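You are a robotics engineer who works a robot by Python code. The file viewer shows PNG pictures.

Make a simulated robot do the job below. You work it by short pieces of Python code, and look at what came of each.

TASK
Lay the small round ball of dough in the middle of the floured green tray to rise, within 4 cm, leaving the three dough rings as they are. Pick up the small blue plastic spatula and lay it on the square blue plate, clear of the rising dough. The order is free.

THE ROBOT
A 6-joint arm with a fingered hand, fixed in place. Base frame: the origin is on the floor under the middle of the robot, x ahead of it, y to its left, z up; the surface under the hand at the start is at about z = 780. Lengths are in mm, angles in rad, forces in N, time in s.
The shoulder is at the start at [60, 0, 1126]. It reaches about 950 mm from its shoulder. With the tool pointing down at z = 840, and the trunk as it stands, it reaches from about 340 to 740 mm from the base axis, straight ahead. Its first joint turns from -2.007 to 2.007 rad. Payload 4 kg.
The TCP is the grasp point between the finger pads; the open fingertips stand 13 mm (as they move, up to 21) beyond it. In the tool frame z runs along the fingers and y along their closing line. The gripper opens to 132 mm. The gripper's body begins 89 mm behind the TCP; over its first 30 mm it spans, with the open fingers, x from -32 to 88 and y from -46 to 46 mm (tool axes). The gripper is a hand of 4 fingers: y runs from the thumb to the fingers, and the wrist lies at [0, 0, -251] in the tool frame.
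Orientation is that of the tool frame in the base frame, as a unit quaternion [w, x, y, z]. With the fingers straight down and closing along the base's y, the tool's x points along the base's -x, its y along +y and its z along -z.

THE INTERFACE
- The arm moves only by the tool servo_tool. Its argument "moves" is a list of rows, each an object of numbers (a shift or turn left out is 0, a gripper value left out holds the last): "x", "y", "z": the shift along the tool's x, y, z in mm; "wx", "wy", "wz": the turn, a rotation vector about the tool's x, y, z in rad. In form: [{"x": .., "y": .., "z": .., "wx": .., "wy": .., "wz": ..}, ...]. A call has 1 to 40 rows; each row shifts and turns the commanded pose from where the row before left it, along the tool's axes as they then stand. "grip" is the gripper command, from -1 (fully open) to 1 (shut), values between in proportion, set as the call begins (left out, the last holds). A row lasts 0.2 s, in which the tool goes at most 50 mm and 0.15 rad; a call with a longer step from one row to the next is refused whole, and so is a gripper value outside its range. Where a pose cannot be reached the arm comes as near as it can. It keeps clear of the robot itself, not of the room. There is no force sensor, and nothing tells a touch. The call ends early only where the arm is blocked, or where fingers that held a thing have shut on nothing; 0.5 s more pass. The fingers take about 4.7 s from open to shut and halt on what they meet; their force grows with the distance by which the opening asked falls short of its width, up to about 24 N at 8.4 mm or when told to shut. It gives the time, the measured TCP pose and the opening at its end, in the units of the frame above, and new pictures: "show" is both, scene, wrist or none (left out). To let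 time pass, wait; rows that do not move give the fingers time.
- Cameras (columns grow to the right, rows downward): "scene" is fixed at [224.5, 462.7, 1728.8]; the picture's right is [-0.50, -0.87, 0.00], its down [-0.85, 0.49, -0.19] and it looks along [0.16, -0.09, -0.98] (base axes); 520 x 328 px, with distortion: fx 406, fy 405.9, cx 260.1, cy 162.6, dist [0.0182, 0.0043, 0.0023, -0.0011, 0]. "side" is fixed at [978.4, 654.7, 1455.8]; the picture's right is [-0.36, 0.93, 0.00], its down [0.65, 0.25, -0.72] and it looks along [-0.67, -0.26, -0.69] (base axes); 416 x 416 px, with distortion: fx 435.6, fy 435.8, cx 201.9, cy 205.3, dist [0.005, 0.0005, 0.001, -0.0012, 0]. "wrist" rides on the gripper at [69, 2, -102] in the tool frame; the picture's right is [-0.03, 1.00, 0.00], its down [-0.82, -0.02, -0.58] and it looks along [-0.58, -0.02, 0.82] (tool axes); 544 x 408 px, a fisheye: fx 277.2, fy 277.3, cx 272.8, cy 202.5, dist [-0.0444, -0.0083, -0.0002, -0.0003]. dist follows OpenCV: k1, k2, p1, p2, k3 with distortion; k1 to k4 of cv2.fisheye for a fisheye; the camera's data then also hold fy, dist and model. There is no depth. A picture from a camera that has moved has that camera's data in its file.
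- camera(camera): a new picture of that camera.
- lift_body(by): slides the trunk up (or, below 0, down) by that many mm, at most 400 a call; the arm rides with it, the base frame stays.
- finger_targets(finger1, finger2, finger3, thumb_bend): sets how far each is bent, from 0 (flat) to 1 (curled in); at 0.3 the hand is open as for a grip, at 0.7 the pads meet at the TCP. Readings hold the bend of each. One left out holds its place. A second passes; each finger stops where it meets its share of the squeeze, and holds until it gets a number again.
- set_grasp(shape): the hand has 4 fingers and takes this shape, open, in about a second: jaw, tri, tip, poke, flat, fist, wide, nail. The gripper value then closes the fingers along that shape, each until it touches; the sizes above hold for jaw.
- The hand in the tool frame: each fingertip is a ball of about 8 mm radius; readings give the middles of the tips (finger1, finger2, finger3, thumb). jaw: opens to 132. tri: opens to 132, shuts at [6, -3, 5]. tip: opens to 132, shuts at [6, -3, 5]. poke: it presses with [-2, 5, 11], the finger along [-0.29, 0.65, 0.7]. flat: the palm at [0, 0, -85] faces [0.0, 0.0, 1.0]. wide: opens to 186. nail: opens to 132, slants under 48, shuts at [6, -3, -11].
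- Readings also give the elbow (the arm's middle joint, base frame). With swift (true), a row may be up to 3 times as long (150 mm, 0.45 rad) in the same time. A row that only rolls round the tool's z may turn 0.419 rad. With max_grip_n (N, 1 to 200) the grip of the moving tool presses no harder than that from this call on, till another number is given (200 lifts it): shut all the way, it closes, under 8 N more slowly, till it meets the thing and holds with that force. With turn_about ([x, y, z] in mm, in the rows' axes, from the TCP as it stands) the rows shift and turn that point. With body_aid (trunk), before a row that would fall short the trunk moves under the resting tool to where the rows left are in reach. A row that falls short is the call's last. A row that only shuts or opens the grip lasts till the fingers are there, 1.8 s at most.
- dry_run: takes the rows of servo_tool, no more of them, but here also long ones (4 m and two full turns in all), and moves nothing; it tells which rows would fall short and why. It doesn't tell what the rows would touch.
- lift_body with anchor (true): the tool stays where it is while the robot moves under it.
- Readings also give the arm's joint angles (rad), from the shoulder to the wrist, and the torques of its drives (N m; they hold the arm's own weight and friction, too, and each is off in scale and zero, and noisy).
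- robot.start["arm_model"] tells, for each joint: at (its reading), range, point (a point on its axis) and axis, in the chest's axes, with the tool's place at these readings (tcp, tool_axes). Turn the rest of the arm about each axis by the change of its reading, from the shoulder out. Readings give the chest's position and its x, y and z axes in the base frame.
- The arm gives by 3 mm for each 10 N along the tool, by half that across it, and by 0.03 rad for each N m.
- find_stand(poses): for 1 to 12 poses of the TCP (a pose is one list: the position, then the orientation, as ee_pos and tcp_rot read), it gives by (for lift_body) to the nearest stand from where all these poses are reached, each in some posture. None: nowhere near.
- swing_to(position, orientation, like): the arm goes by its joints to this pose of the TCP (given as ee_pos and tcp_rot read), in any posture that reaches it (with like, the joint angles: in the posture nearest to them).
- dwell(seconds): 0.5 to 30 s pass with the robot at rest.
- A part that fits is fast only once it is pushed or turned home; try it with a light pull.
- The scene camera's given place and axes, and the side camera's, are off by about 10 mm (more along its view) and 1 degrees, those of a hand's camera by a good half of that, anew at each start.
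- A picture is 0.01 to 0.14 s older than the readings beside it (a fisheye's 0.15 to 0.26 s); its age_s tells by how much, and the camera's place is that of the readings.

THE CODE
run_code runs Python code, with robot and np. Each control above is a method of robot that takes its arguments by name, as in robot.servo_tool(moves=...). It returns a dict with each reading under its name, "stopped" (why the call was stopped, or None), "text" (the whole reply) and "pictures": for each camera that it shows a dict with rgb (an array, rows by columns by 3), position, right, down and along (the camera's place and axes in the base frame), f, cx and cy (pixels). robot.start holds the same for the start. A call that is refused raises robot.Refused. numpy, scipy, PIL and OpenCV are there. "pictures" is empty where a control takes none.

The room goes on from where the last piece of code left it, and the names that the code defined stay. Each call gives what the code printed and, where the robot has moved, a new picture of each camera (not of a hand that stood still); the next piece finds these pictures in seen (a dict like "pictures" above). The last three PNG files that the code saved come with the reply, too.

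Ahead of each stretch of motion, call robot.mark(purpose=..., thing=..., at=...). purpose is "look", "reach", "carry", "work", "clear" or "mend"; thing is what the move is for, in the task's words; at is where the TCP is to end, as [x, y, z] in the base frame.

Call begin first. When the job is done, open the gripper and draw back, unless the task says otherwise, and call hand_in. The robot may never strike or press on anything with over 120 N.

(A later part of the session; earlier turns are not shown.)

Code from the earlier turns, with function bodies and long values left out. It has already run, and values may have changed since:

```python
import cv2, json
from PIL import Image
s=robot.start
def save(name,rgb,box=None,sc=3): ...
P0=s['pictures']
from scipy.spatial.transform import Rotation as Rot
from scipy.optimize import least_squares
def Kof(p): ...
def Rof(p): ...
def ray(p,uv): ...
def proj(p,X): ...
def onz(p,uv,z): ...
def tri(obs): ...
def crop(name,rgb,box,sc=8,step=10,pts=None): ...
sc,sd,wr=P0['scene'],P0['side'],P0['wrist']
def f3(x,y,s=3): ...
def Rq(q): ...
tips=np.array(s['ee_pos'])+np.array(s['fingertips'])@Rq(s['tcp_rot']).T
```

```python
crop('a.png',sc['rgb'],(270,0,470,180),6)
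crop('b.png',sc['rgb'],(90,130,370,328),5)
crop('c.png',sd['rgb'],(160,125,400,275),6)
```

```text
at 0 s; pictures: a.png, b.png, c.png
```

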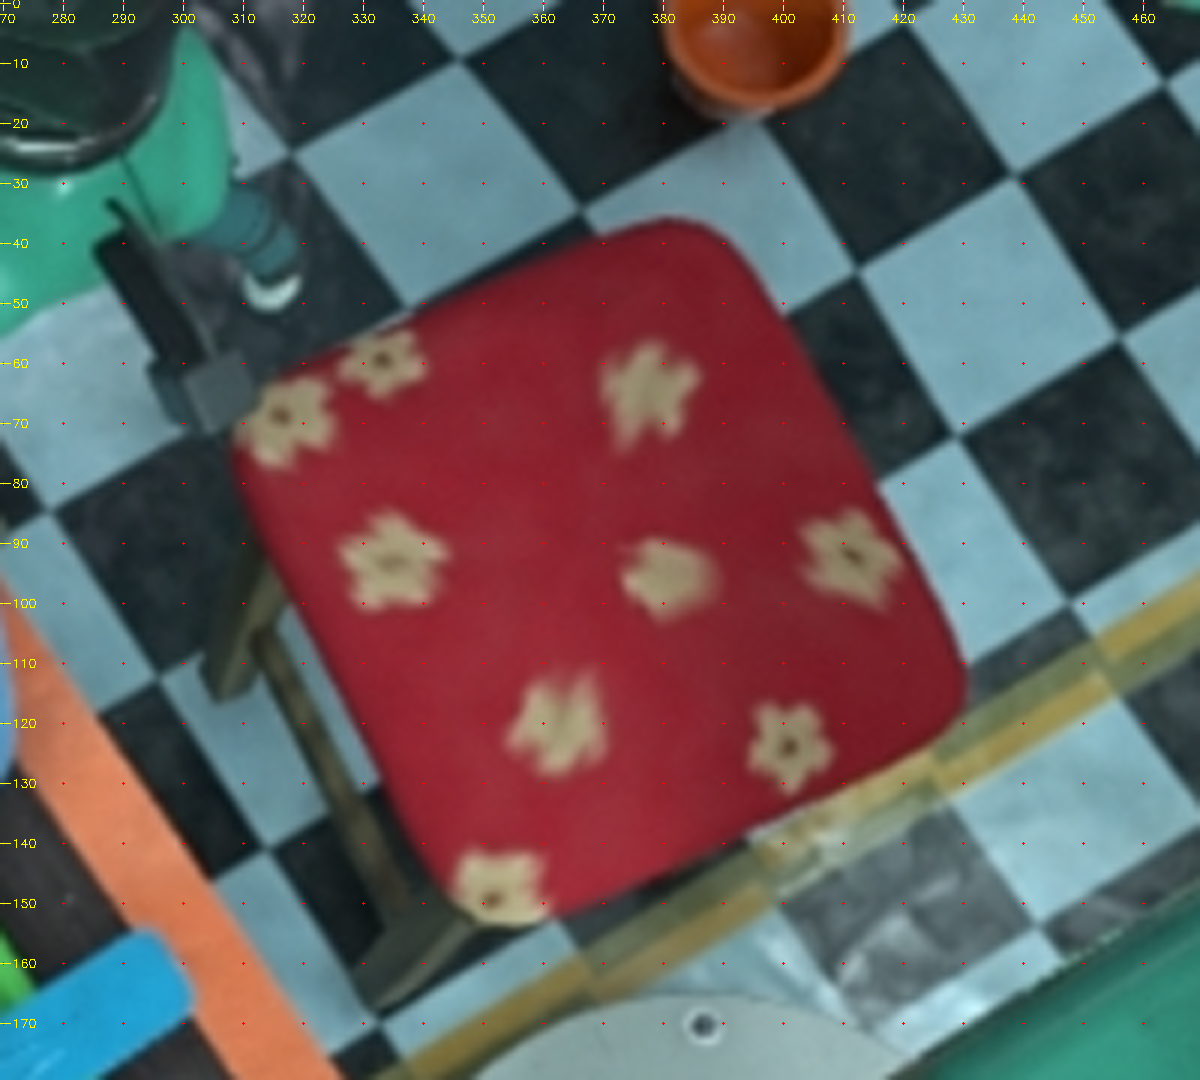

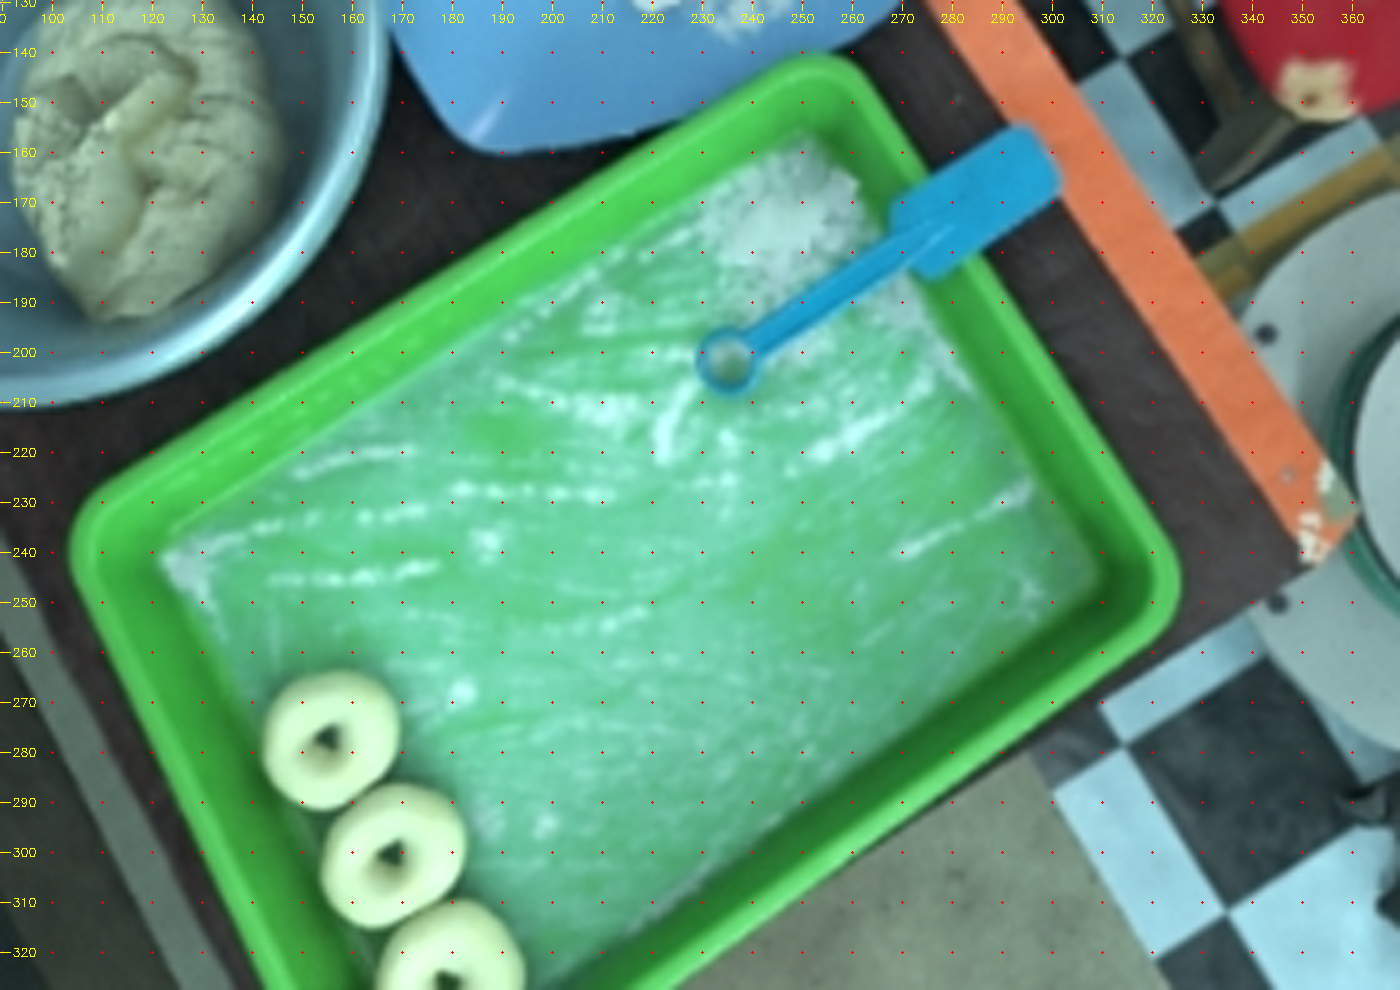

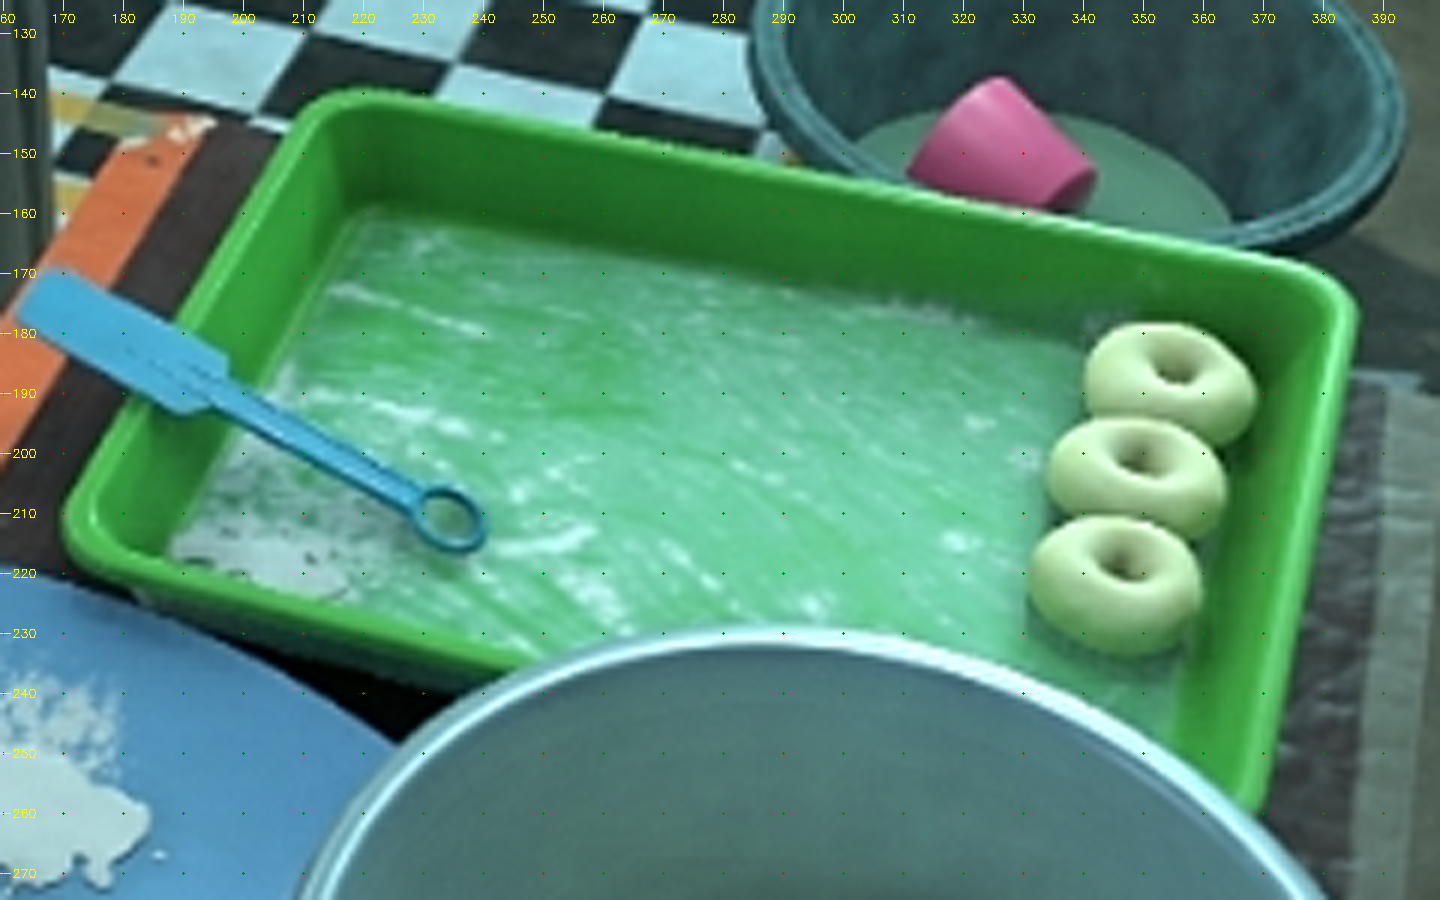

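```python
views={'sc':sc,'sd':sd,'w0':wr}
OBS={
'ball':{'sc':(221.5,93),'sd':(143,275.3),'w0':(336.8,144.1)},
'dot1':{'sc':(211.8,128.8),'sd':(186,266.9),'w0':(378.3,103)},
'dot2':{'sc':(214.2,112.8),'sd':(168,275),'w0':(360.9,122.2)},
'lobe':{'sc':(213.6,120.3),'sd':(176.4,271),'w0':(369,113.3)},
'tc1':{'sc':(228.5,35.4),'sd':(64.5,321.3),'w0':(271.3,210.1)},
'tc2':{'sc':(215,43),'sd':(82.2,329),'w0':(295,210.2)},
'fl1':{'sc':(316.3,68.7),'sd':(27.8,331.8),'w0':(178.3,110.4)},
'fl2':{'sc':(333,59.5),'sd':(7,322.6),'w0':(156.8,112.6)},
'fl3':{'sc':(411.3,92),'sd':(16,243.8),'w0':(101.2,48.8)},
'fl4':{'sc':(401,123.8),'sd':(54,236.8),'w0':(125.4,18)},
'fl5':{'sc':(351.5,149.4),'w0':(187.5,7)},
'fl6':{'sc':(335,93.2),'sd':(50.3,297.8),'w0':(171.8,75)},
'ring':{'sc':(235.2,201.7),'sd':(234.4,211.1)},
'nail':{'sc':(347.2,224.4),'sd':(184.7,151.2)},
'sp1':{'sc':(182,268),'sd':(318.8,214.6)},
'sp2':{'sc':(187,238),'sd':(295,225.3)},
'sp3':{'sc':(198.6,294.3),'sd':(322.5,194.7)},
'sp4':{'sc':(281,149.2),'sd':(160,211.3)},
'g1':{'sc':(278,84.8),'w0':(222.5,115)},
'g2':{'sc':(296,112.4),'w0':(219.3,81.6)},
'g3':{'sc':(314.3,141),'w0':(217.5,48.3)},
'g4':{'sc':(318,25),'w0':(163.5,149.6)},
'g5':{'sc':(346,9.4),'w0':(137.5,151.7)},
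'g6':{'sc':(366.2,35.3),'w0':(129,123.6)},
'g7':{'sc':(429,72),'w0':(76.6,80)},
'bolt':{'sc':(386.7,170.3),'sd':(93.7,244)},
}
ZK={k:0. for k in OBS if k[0]=='g'}
KNOWN=[(tips[0],'sd',(147.8,141.8),1.),(tips[1],'sd',(137.7,154.3),1.),(tips[2],'sd',(59.4,135),1.),(tips[3],'sd',(71.3,123.8),1.),
(tips[0],'sc',(244.2,87.5),1.),(tips[1],'sc',(233.2,70.7),1.),(tips[3],'sc',(314.6,47),1.5),
(tips[0],'w0',(411.5,154),3),(tips[1],'w0',(396.5,212.5),3),(tips[2],'w0',(140,217.5),3),(tips[3],'w0',(121.5,161),3)]
LEVEL=[['tc1','tc2','nail','sp4'],['sp1','sp2','sp3'],['dot1','dot2','lobe']]
def corr(p,d):
    q=dict(p);R=Rof(p); q['position']=np.array(p['position'])+R.T@d[:3]
    R2=Rot.from_rotvec(d[3:]).as_matrix()@R; q['right'],q['down'],q['along']=R2; return q
def ci(v): return 0 if v.startswith('sc') else 1 if v.startswith('sd') else 2
def BA(verbose=True):
    global D,PT
    names=list(OBS); X0=np.array([tri([(views[v],uv) for v,uv in OBS[n].items()])[0] for n in names])
    def res(x):
        d=x[:18].reshape(3,6);X=dict(zip(names,x[18:].reshape(-1,3)));V={v:corr(p,d[ci(v)]) for v,p in views.items()};r=[]
        for v in V:
            ns=[n for n in names if v in OBS[n]]
            if ns: r+=list(((proj(V[v],[X[n] for n in ns])-np.array([OBS[n][v] for n in ns]))/(0.4 if ci(v)<2 else 0.7)).ravel())
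        for n,z in ZK.items(): r.append((X[n][2]-z)/2)
        for P,v,uv,sg in KNOWN: r+=list((proj(V[v],P)[0]-uv)/sg)
        for L in LEVEL:
            z=np.array([X[n][2] for n in L]); r+=list((z-z.mean())/1.)
        for i in range(3):
            k=1 if i<2 else .6
            r+=list(d[i,:3]/(np.array([7,7,12])*k))+list(d[i,3:]/(0.013*k))
        return np.array(r)
    o=least_squares(res,np.r_[np.zeros(18),X0.ravel()],loss='soft_l1',x_scale='jac')
    D=o.x[:18].reshape(3,6);PT=dict(zip(names,o.x[18:].reshape(-1,3)))
    print('cost',o.cost);print(D.round(4))
    if verbose:
        for n in names: print(n,PT[n].round(1),{v:tuple((proj(C(v),PT[n])[0]-uv).round(1).tolist()) for v,uv in OBS[n].items()})
        for P,v,uv,sg in KNOWN: print(v,(proj(C(v),P)[0]-uv).round(1),end='; ')
def C(v): return corr(views[v],D[ci(v)])
np.set_printoptions(suppress=True,linewidth=160)
BA()
```

```text
cost 62.50973404286487
[[ -1.341    3.2735   9.2502   0.0108   0.0025  -0.0243]
 [ -1.3316   3.1761 -11.006   -0.0029  -0.0024   0.006 ]
 [  3.1302   2.838   -7.3712   0.      -0.0036   0.003 ]]
ball [557.9 377.  800.4] {'sc': (-0.2, 0.0), 'sd': (0.0, -0.0), 'w0': (-0.3, -0.0)}
dot1 [498.5 439.4 784. ] {'sc': (0.2, -0.0), 'sd': (-0.0, 0.0), 'w0': (0.4, 0.1)}
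dot2 [529.5 414.9 784.3] {'sc': (0.1, 0.1), 'sd': (0.0, 0.1), 'w0': (0.0, 0.1)}
lobe [514.6 425.8 784.2] {'sc': (-0.1, -0.0), 'sd': (-0.1, -0.0), 'w0': (-0.0, -0.2)}
tc1 [685.2 284.3 779.8] {'sc': (0.0, 0.3), 'sd': (-0.4, 0.0), 'w0': (0.7, -0.1)}
tc2 [686.6 322.4 779.6] {'sc': (0.0, -0.3), 'sd': (0.2, 0.0), 'w0': (-0.2, -0.1)}
fl1 [595.7  31.  444.5] {'sc': (0.0, 0.2), 'sd': (-0.1, -0.0), 'w0': (0.0, 0.4)}
fl2 [593.9 -34.1 446.8] {'sc': (0.2, -0.1), 'sd': (0.2, 0.1), 'w0': (0.0, 0.4)}
fl3 [ 364.7 -185.8  452.8] {'sc': (-0.1, 0.3), 'sd': (-0.3, -0.1), 'w0': (0.1, 0.0)}
fl4 [294.2 -99.2 446.6] {'sc': (-0.1, 0.2), 'sd': (-0.1, -0.0), 'w0': (-0.2, 0.2)}
fl5 [307.1  81.5 441.6] {'sc': (-0.0, 0.0), 'w0': (-0.1, 0.0)}
fl6 [490.8  27.4 451.4] {'sc': (-0.1, 0.1), 'sd': (-0.1, -0.0), 'w0': (-0.3, 0.0)}
ring [320.2 480.5 789.4] {'sc': (-0.1, 0.1), 'sd': (-0.2, -0.0)}
nail [144.3 288.1 779.4] {'sc': (-0.1, 0.0), 'sd': (-0.1, -0.1)}
sp1 [255.6 656.8 782.8] {'sc': (0.0, -0.0), 'sd': (0.0, -0.0)}
sp2 [307.2 614.9 782.8] {'sc': (0.1, -0.1), 'sd': (0.1, -0.0)}
sp3 [187.3 652.9 783. ] {'sc': (-0.0, 0.1), 'sd': (-0.1, 0.1)}
sp4 [371.8 324.3 779.7] {'sc': (0.1, -0.1), 'sd': (0.2, 0.1)}
g1 [751.2  66.1   0. ] {'sc': (-0.1, -0.0), 'w0': (-0.3, -0.3)}
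g2 [600.7  65.4   0. ] {'sc': (0.0, 0.1), 'w0': (-0.1, 0.2)}
g3 [450.9  66.5  -0. ] {'sc': (-0.1, -0.0), 'w0': (-0.4, -0.3)}
g4 [ 900.1 -241.3    0. ] {'sc': (0.0, 0.0), 'w0': (0.1, 0.1)}
g5 [ 898.2 -392.1   -0. ] {'sc': (-0.0, 0.1), 'w0': (-0.3, 0.2)}
g6 [ 743.7 -400.6    0. ] {'sc': (0.0, -0.1), 'w0': (0.3, -0.1)}
g7 [ 452.8 -541.2    0.1] {'sc': (0.1, -0.4), 'w0': (20.2, -6.8)}
bolt [191.3 -14.3 337.9] {'sc': (0.3, -0.6), 'sd': (6.4, 0.1)}
sd [-0.   0.4]; sd [ 0.1 -0.2]; sd [0.2 0.1]; sd [ 0.1 -0. ]; sc [-0.4 -0.3]; sc [ 0.2 -0.1]; sc [ 0.3 -0.4]; w0 [0.3 0.5]; w0 [1.2 0.1]; w0 [ 0.  -0.4]; w0 [-0.8 -0.3];
at 0 s; pictures: none, as the robot has not moved
```

```python
for k in('g7','bolt'): OBS.pop(k); ZK.pop(k,None)
BA(False)
S,Sd,W=C('sc'),C('sd'),C('w0')
print({k:PT[k].round(1) for k in('ball','dot1','ring','sp1','tc1')})
print('blade tip',tri([(S,(298.6,160.3)),(Sd,(164.5,172.7))]))
print('neck',tri([(S,(269,179.8)),(Sd,(196,190))]))
def mask(rgb,lo,hi): return cv2.inRange(cv2.cvtColor(np.ascontiguousarray(rgb),cv2.COLOR_RGB2HSV),np.array(lo),np.array(hi))
# ball size
for p,e in((W,[(320.2,144),(353.5,145),(336.5,126.4),(337,162)]),(Sd,[(130.5,276),(155.4,274),(144,262.2),(142,288.5)]),(S,[(211.5,93),(231.4,93.5),(221,82.3),(222,103.6)])):
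    for uv in e:
        o,d=ray(p,uv);v=PT['ball']-o;print(round(np.linalg.norm(v-d*(v@d)),1),end=' ')
    print()
def ortho(p,z,x0,x1,y0,y1,k=2,pts=None):
    xs=np.arange(x1,x0,-1/k);ys=np.arange(y1,y0,-1/k)
    X,Y=np.meshgrid(xs,ys,indexing='ij');Z=z(X,Y) if callable(z) else np.full(X.shape,z)
    uv=proj(p,np.c_[X.ravel(),Y.ravel(),Z.ravel()]).reshape(*X.shape,2).astype(np.float32)
    im=cv2.remap(np.ascontiguousarray(p['rgb']),uv[...,0],uv[...,1],cv2.INTER_CUBIC)
    st=50 if k<=3 else 10
    for x in range(-(-x0//st)*st,x1,st):
        cv2.putText(im,str(x),(2,int((x1-x)*k)+4),0,.4,(255,255,0),1)
        for y in range(-(-y0//st)*st,y1,st): cv2.circle(im,(int((y1-y)*k),int((x1-x)*k)),1,(255,0,0),-1)
    for y in range(-(-y0//st)*st,y1,st): cv2.putText(im,str(y),(int((y1-y)*k)-12,12),0,.4,(255,255,0),1)
    if pts is not None:
        for P in pts: cv2.circle(im,(int((y1-P[1])*k),int((x1-P[0])*k)),2,(255,0,255),-1)
    return im
Image.fromarray(ortho(S,830,80,740,230,850)).save('a.png')
Image.fromarray(ortho(Sd,830,80,740,230,850)).save('b.png')
Image.fromarray(ortho(W,790,330,740,230,650,3)).save('c.png')
```

```text
cost 8.624764860058663
[[ -0.9697   3.5252   9.9769   0.0102   0.0031  -0.0257]
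 [ -1.201    3.4379 -10.6187  -0.0032  -0.0021   0.0054]
 [  3.3114   2.8138  -7.2667   0.0005  -0.0031   0.0033]]
{'ball': array([558. , 376.9, 800.6]), 'dot1': array([498.7, 439.2, 784.3]), 'ring': array([320.7, 480.5, 789.7]), 'sp1': array([256.4, 656.6, 783.2]), 'tc1': array([685.2, 284.1, 780.1])}
blade tip (array([320.2, 315.3, 848.9]), [0.1, 0.1])
neck (array([320.2, 390.2, 822.1]), [0.4, 0.4])
22.9 24.0 24.9 25.1 
23.1 23.2 24.3 24.4 
23.1 23.9 25.0 24.8
at 0 s; pictures: a.png, b.png, c.png
```

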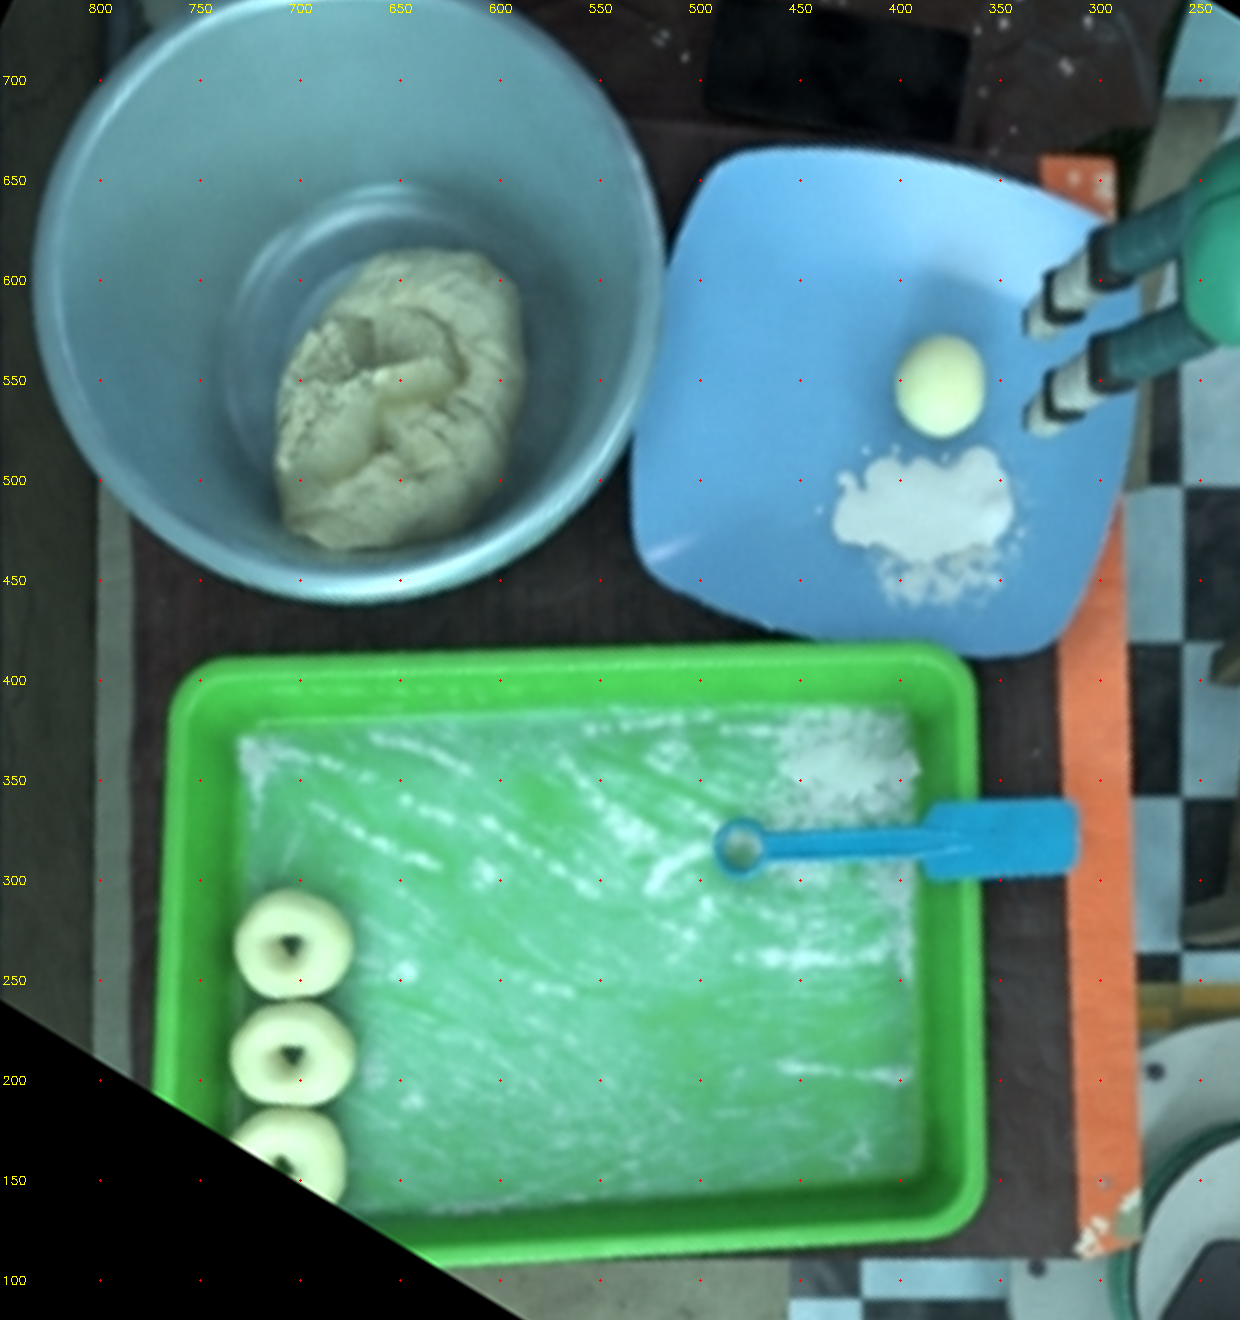

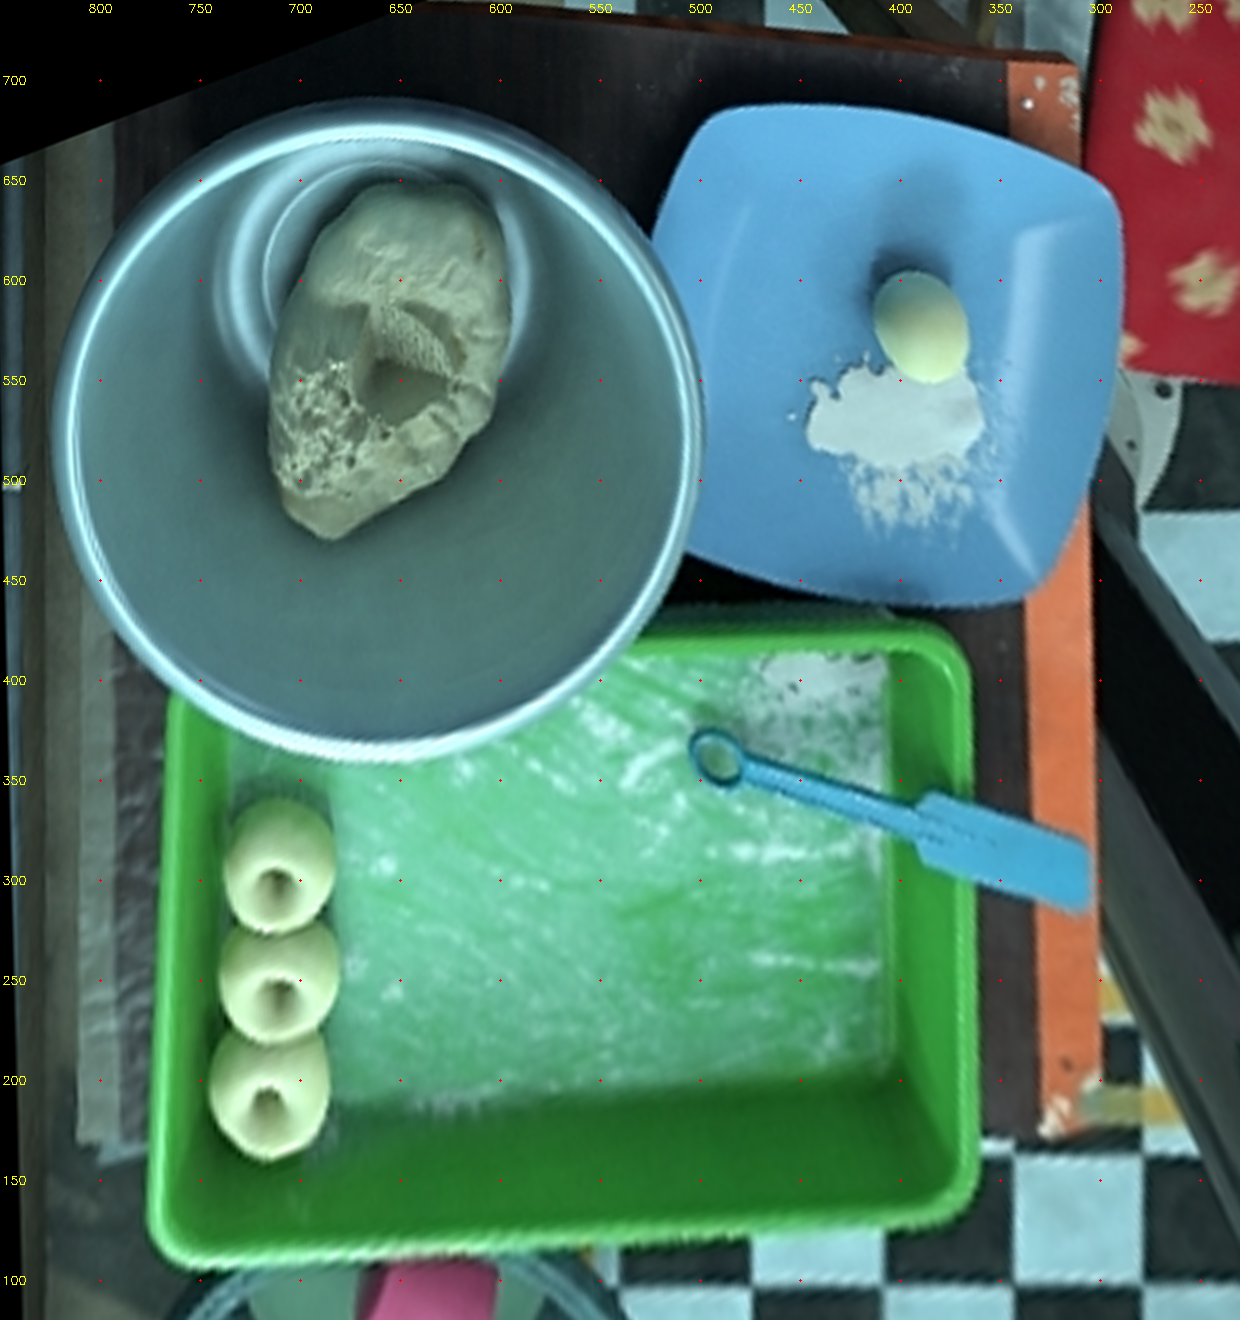

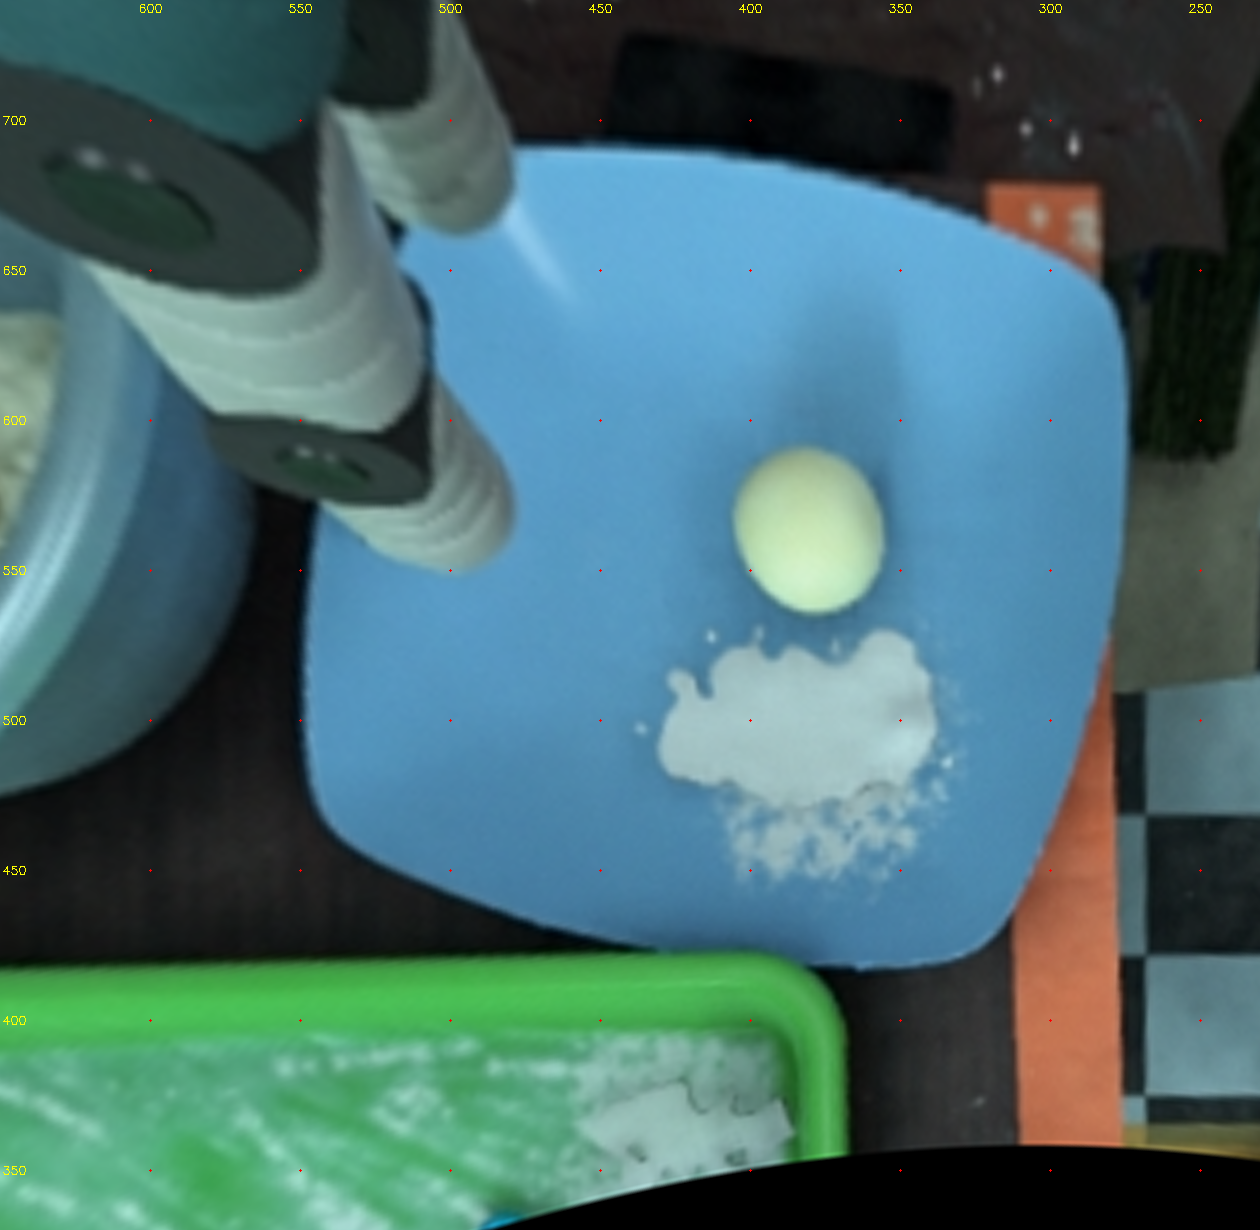

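```python
import inspect
try: print(inspect.signature(robot.servo_tool), robot.servo_tool.__doc__)
except Exception as e: print(e)
from scipy.spatial.transform import Slerp
from math import comb
R0=np.diag([-1.,1,-1])
def Ryaw(d): return Rot.from_euler('z',d,degrees=True).as_matrix()@R0
def quat(R): q=Rot.from_matrix(R).as_quat(); return [q[3],q[0],q[1],q[2]]
cmd=[np.array(s['ee_pos']),Rq(s['tcp_rot'])]
def path(p0,Ra,ctrl,Rb,vmax=40,wmax=.13,nmin=2,rs=(0,1)):
    P=np.array([p0]+list(ctrl),float);m=len(P)-1;t=np.linspace(0,1,400)
    B=sum(comb(m,i)*((1-t)**(m-i)*t**i)[:,None]*P[i] for i in range(m+1))
    L=np.r_[0,np.cumsum(np.linalg.norm(np.diff(B,axis=0),axis=1))]
    sl=Slerp([0,1],Rot.from_matrix([Ra,Rb]))
    for n in range(nmin,41):
        u=np.linspace(0,1,n+1);e=.2*u+.8*(1-np.cos(np.pi*u))/2
        ps=np.c_[[np.interp(e*L[-1],L,B[:,k]) for k in range(3)]].T
        Rs=sl(np.clip((e-rs[0])/(rs[1]-rs[0]),0,1))
        if np.linalg.norm(np.diff(ps,axis=0),axis=1).max()<=vmax and (Rs[:-1].inv()*Rs[1:]).magnitude().max()<=wmax: break
    return list(zip(ps[1:],Rs.as_matrix()[1:]))
def rows(p,R,poses):
    out=[]
    for q,Q in poses:
        d=R.T@(q-p);w=Rot.from_matrix(R.T@Q).as_rotvec()
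        out.append(dict(zip(('x','y','z','wx','wy','wz'),map(float,np.r_[d,w]))));p,R=q,Q
    return out
def rep(r):
    for k in('stopped','time_s','ee_pos','tcp_rot','grip_width','bend','fingertips','joint angles','joint torques'): print(k,r.get(k))
def run(poses,**kw):
    global last
    last=robot.servo_tool(moves=rows(cmd[0],cmd[1],poses),**kw);cmd[0],cmd[1]=poses[-1];rep(last);print('cmd',cmd[0].round(1));return last
def G(w): return 1-2*w/132
ball=PT['ball'].copy()
Rsp=Rot.from_euler('x',-19.7,degrees=True).as_matrix()@Ryaw(90)
print(Rsp.round(2))
plan=[(np.array([558,377,808.]),R0),(np.array([500,400,920.]),Ryaw(20)),(np.array([263,565,808.]),Ryaw(70)),(np.array([320,445,890.]),Rsp),(np.array([320,422,816.]),Rsp),(np.array([400,422,900.]),Ryaw(90)),(np.array([560,425,798.]),Ryaw(80))]
print(robot.dry_run(moves=rows(*cmd,plan))['text'])
```

```text
(**given) None
[[-0.   -1.    0.  ]
 [-0.94  0.   -0.34]
 [ 0.34 -0.   -0.94]]
every row is in reach
fingertips at the last pose, as now bent (base frame): [[483.0, 421.0, 794.0], [490.0, 456.0, 794.0], [635.0, 430.0, 794.0], [629.0, 395.0, 794.0]]
at 0 s; pictures: scene, wrist, side
```

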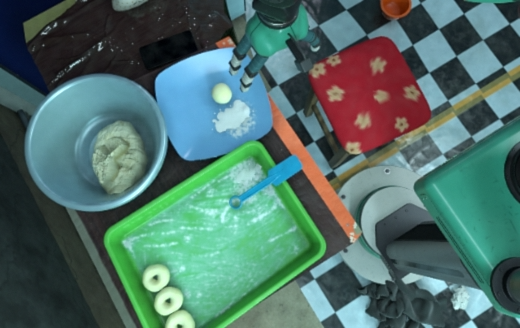

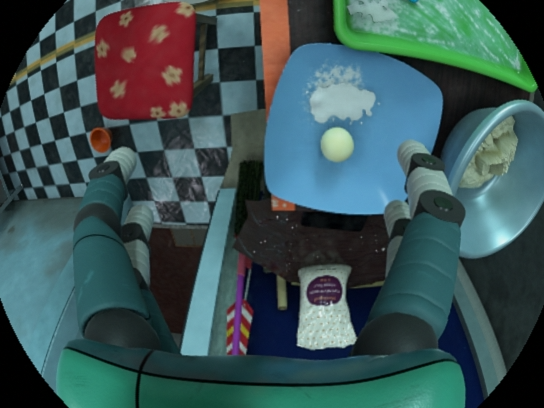

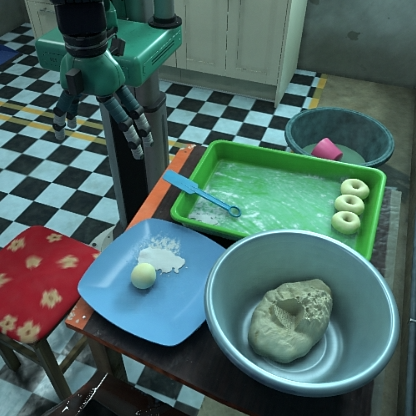

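```python
robot.mark(purpose='reach',thing='small round ball of dough',at=[558,377,810])
r=run(path(*cmd,[[558,377,960],[558,377,865]],R0,vmax=32),grip=G(66),show='both')
```

```text
stopped None
time_s 2.5
ee_pos [557.4, 378.0, 865.3]
tcp_rot [0.0, 0.0, 1.0, -0.001]
grip_width 65.9
bend [0.5, 0.5, 0.5, 0.5]
fingertips [[18.5, 41.2, 4.4], [-17.7, 41.0, 5.2], [-18.2, -40.5, 5.4], [17.6, -41.3, 4.9]]
joint angles [-0.649, 1.098, 0.0, 1.127, 0.0, 0.916, -0.922]
joint torques [0.73, -22.94, -0.48, -5.47, 0.21, -0.26, -0.02]
cmd [558. 377. 865.]
at 2 s; pictures: scene, wrist, side
```

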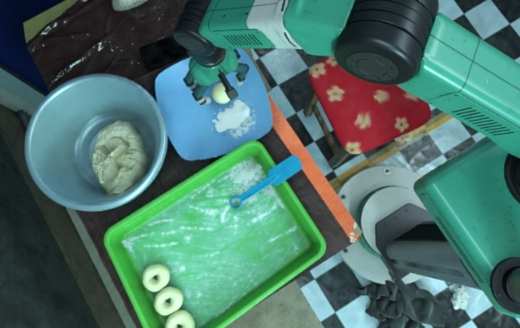

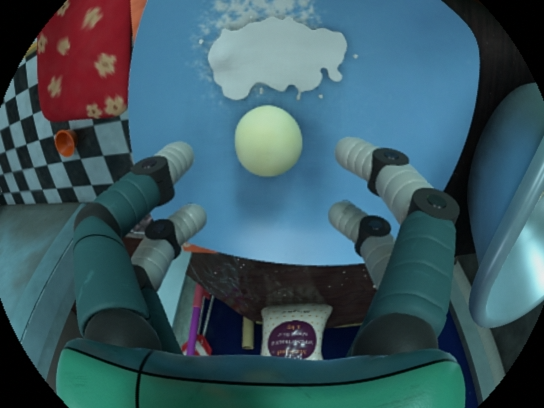

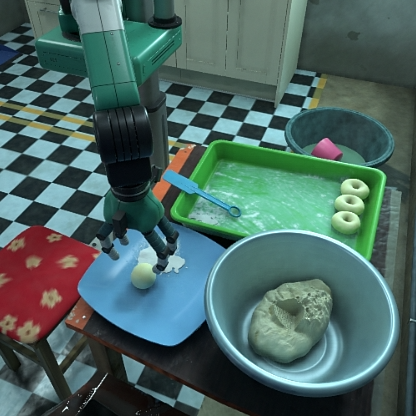

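```python
views['w1']=seen['wrist'];views['sd1']=seen['side'];views['sc1']=seen['scene']
def tipsof(r): return np.array(r['ee_pos'])+np.array(r['fingertips'])@Rq(r['tcp_rot']).T
t1=tipsof(r)
crop('a.png',seen['wrist']['rgb'],(150,0,400,260),5,pts=proj(C('w1'),[PT[k] for k in('ball','dot1','dot2','lobe','tc1','tc2')]+list(t1)))
crop('b.png',seen['side']['rgb'],(80,200,200,310),9,pts=proj(C('sd1'),list(t1)+[ball]))
```

```text
at 2 s; pictures: a.png, b.png
```

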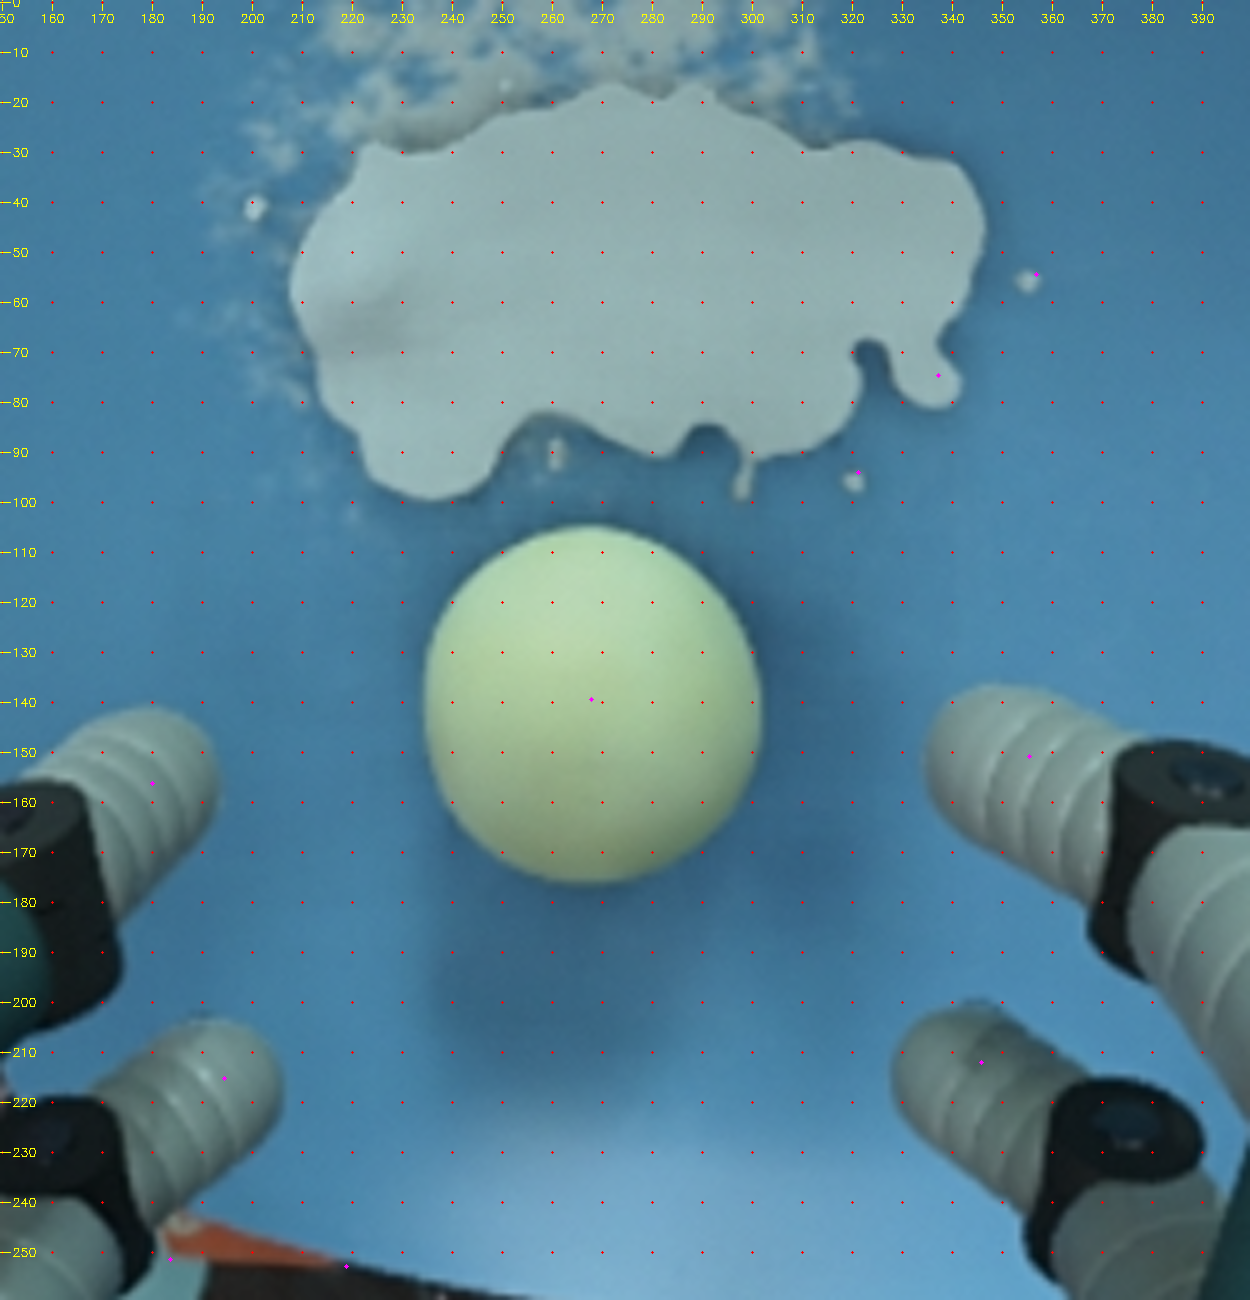

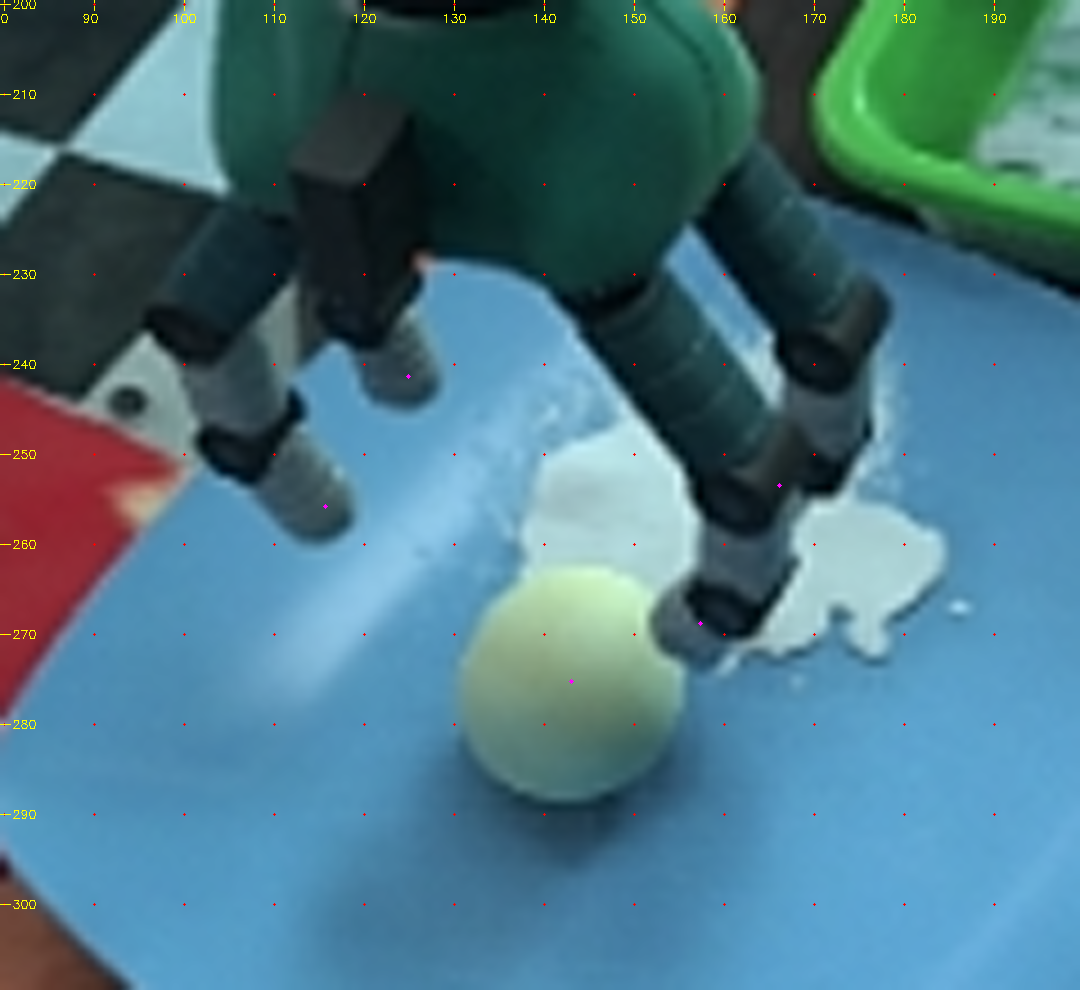

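```python
OBS['ball']['w1']=(268,140.6);OBS['dot1']['w1']=(355.2,55.7);OBS['dot2']['w1']=(320.4,95.7);OBS['lobe']['w1']=(336.8,76.3)
OBS['dot3']={'w0':(306.6,91.5),'w1':(200.6,41),'sc':(252.7,110.5)}
BA(False);print({k:PT[k].round(1) for k in('ball','dot1','dot2','dot3','ring','sp1','tc1')})
robot.mark(purpose='reach',thing='small round ball of dough',at=[558.5,376.5,803])
r=run(path(*cmd,[[558.7,376.5,803]],R0,vmax=18))
r=robot.servo_tool(moves=[{}],grip=1,max_grip_n=4,show='both');rep(r);print(r['text'])
```

```text
cost 9.896239312038524
[[ -2.2179   5.8412   9.0216   0.0074   0.0023  -0.0283]
 [ -1.608    4.2963 -12.6838  -0.003   -0.0026   0.002 ]
 [  3.6285   2.3831  -8.0911   0.0032  -0.0003   0.0019]]
{'ball': array([558.9, 376.8, 800.1]), 'dot1': array([499.6, 438.8, 783.3]), 'dot2': array([530.8, 414.4, 783.9]), 'dot3': array([486.8, 334. , 787.6]), 'ring': array([321.5, 481. , 788.8]), 'sp1': array([257.5, 657.6, 781.9]), 'tc1': array([686.3, 283.1, 779.8])}
stopped None
time_s 3.8
ee_pos [558.2, 376.7, 803.9]
tcp_rot [0.0, 0.0, 1.0, 0.0]
grip_width 65.9
bend [0.5, 0.5, 0.5, 0.5]
fingertips [[18.5, 41.2, 4.4], [-17.7, 41.0, 5.2], [-18.2, -40.5, 5.4], [17.6, -41.3, 4.9]]
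joint angles [-0.648, 1.208, 0.0, 1.103, 0.0, 0.831, -0.922]
joint torques [0.47, -22.87, -0.11, -6.05, 0.11, -0.18, -0.03]
cmd [558.7 376.5 803. ]
stopped None
time_s 6.8
ee_pos [558.0, 376.7, 804.2]
tcp_rot [0.0, 0.0, 1.0, 0.0]
grip_width 10.1
bend [0.67, 0.67, 0.67, 0.67]
fingertips [[17.5, 12.7, 5.0], [-17.4, 13.7, 5.2], [-17.7, -12.9, 4.7], [18.3, -12.7, 5.4]]
joint angles [-0.649, 1.206, 0.0, 1.105, 0.0, 0.831, -0.922]
joint torques [1.1, -21.95, -0.83, -5.7, 0.12, 0.01, -0.06]
time_s: 6.8
ee_pos: [558.0, 376.7, 804.2]
tcp_rot: [0.0, 0.0, 1.0, 0.0]
grip_width: 10.1
shape: jaw
bend: [0.67, 0.67, 0.67, 0.67]
fingertips: [[17.5, 12.7, 5.0], [-17.4, 13.7, 5.2], [-17.7, -12.9, 4.7], [18.3, -12.7, 5.4]]
joint angles: [-0.649, 1.206, 0.0, 1.105, 0.0, 0.831, -0.922]
joint torques: [1.1, -21.95, -0.83, -5.7, 0.12, 0.01, -0.06]
elbow: [358.7, 230.4, 1231.7]
joints allow a turn about the tool's z of: [3.84, -2.094]
trunk travel left (down, up): [-833.0, 157.0]
chest position: [-0.1, -0.1, 1125.9]
chest axes: [[1.0, 0.0, 0.0], [0.0, 1.0, 0.0], [0.0, 0.0, 1.0]]
at 7 s; pictures: scene, wrist, side
```

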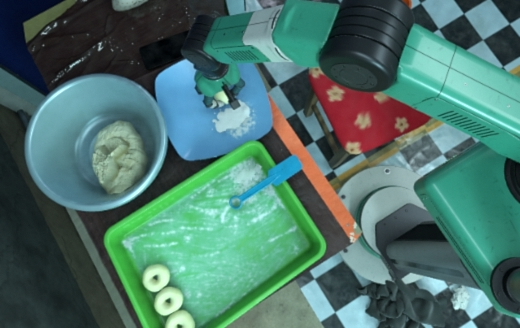

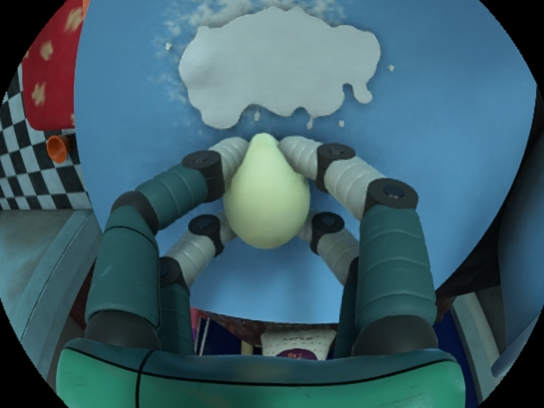

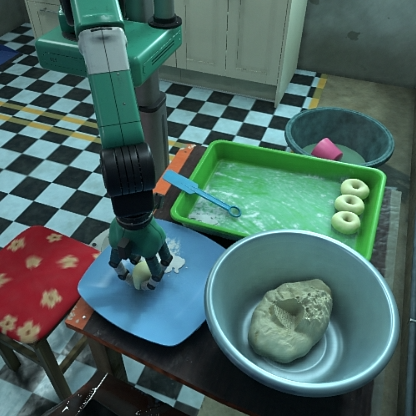

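```python
views['w2']=seen['wrist']
crop('a.png',seen['wrist']['rgb'],(170,100,370,290),6)
crop('b.png',seen['side']['rgb'],(100,230,190,310),12)
```

```text
at 7 s; pictures: a.png, b.png
```

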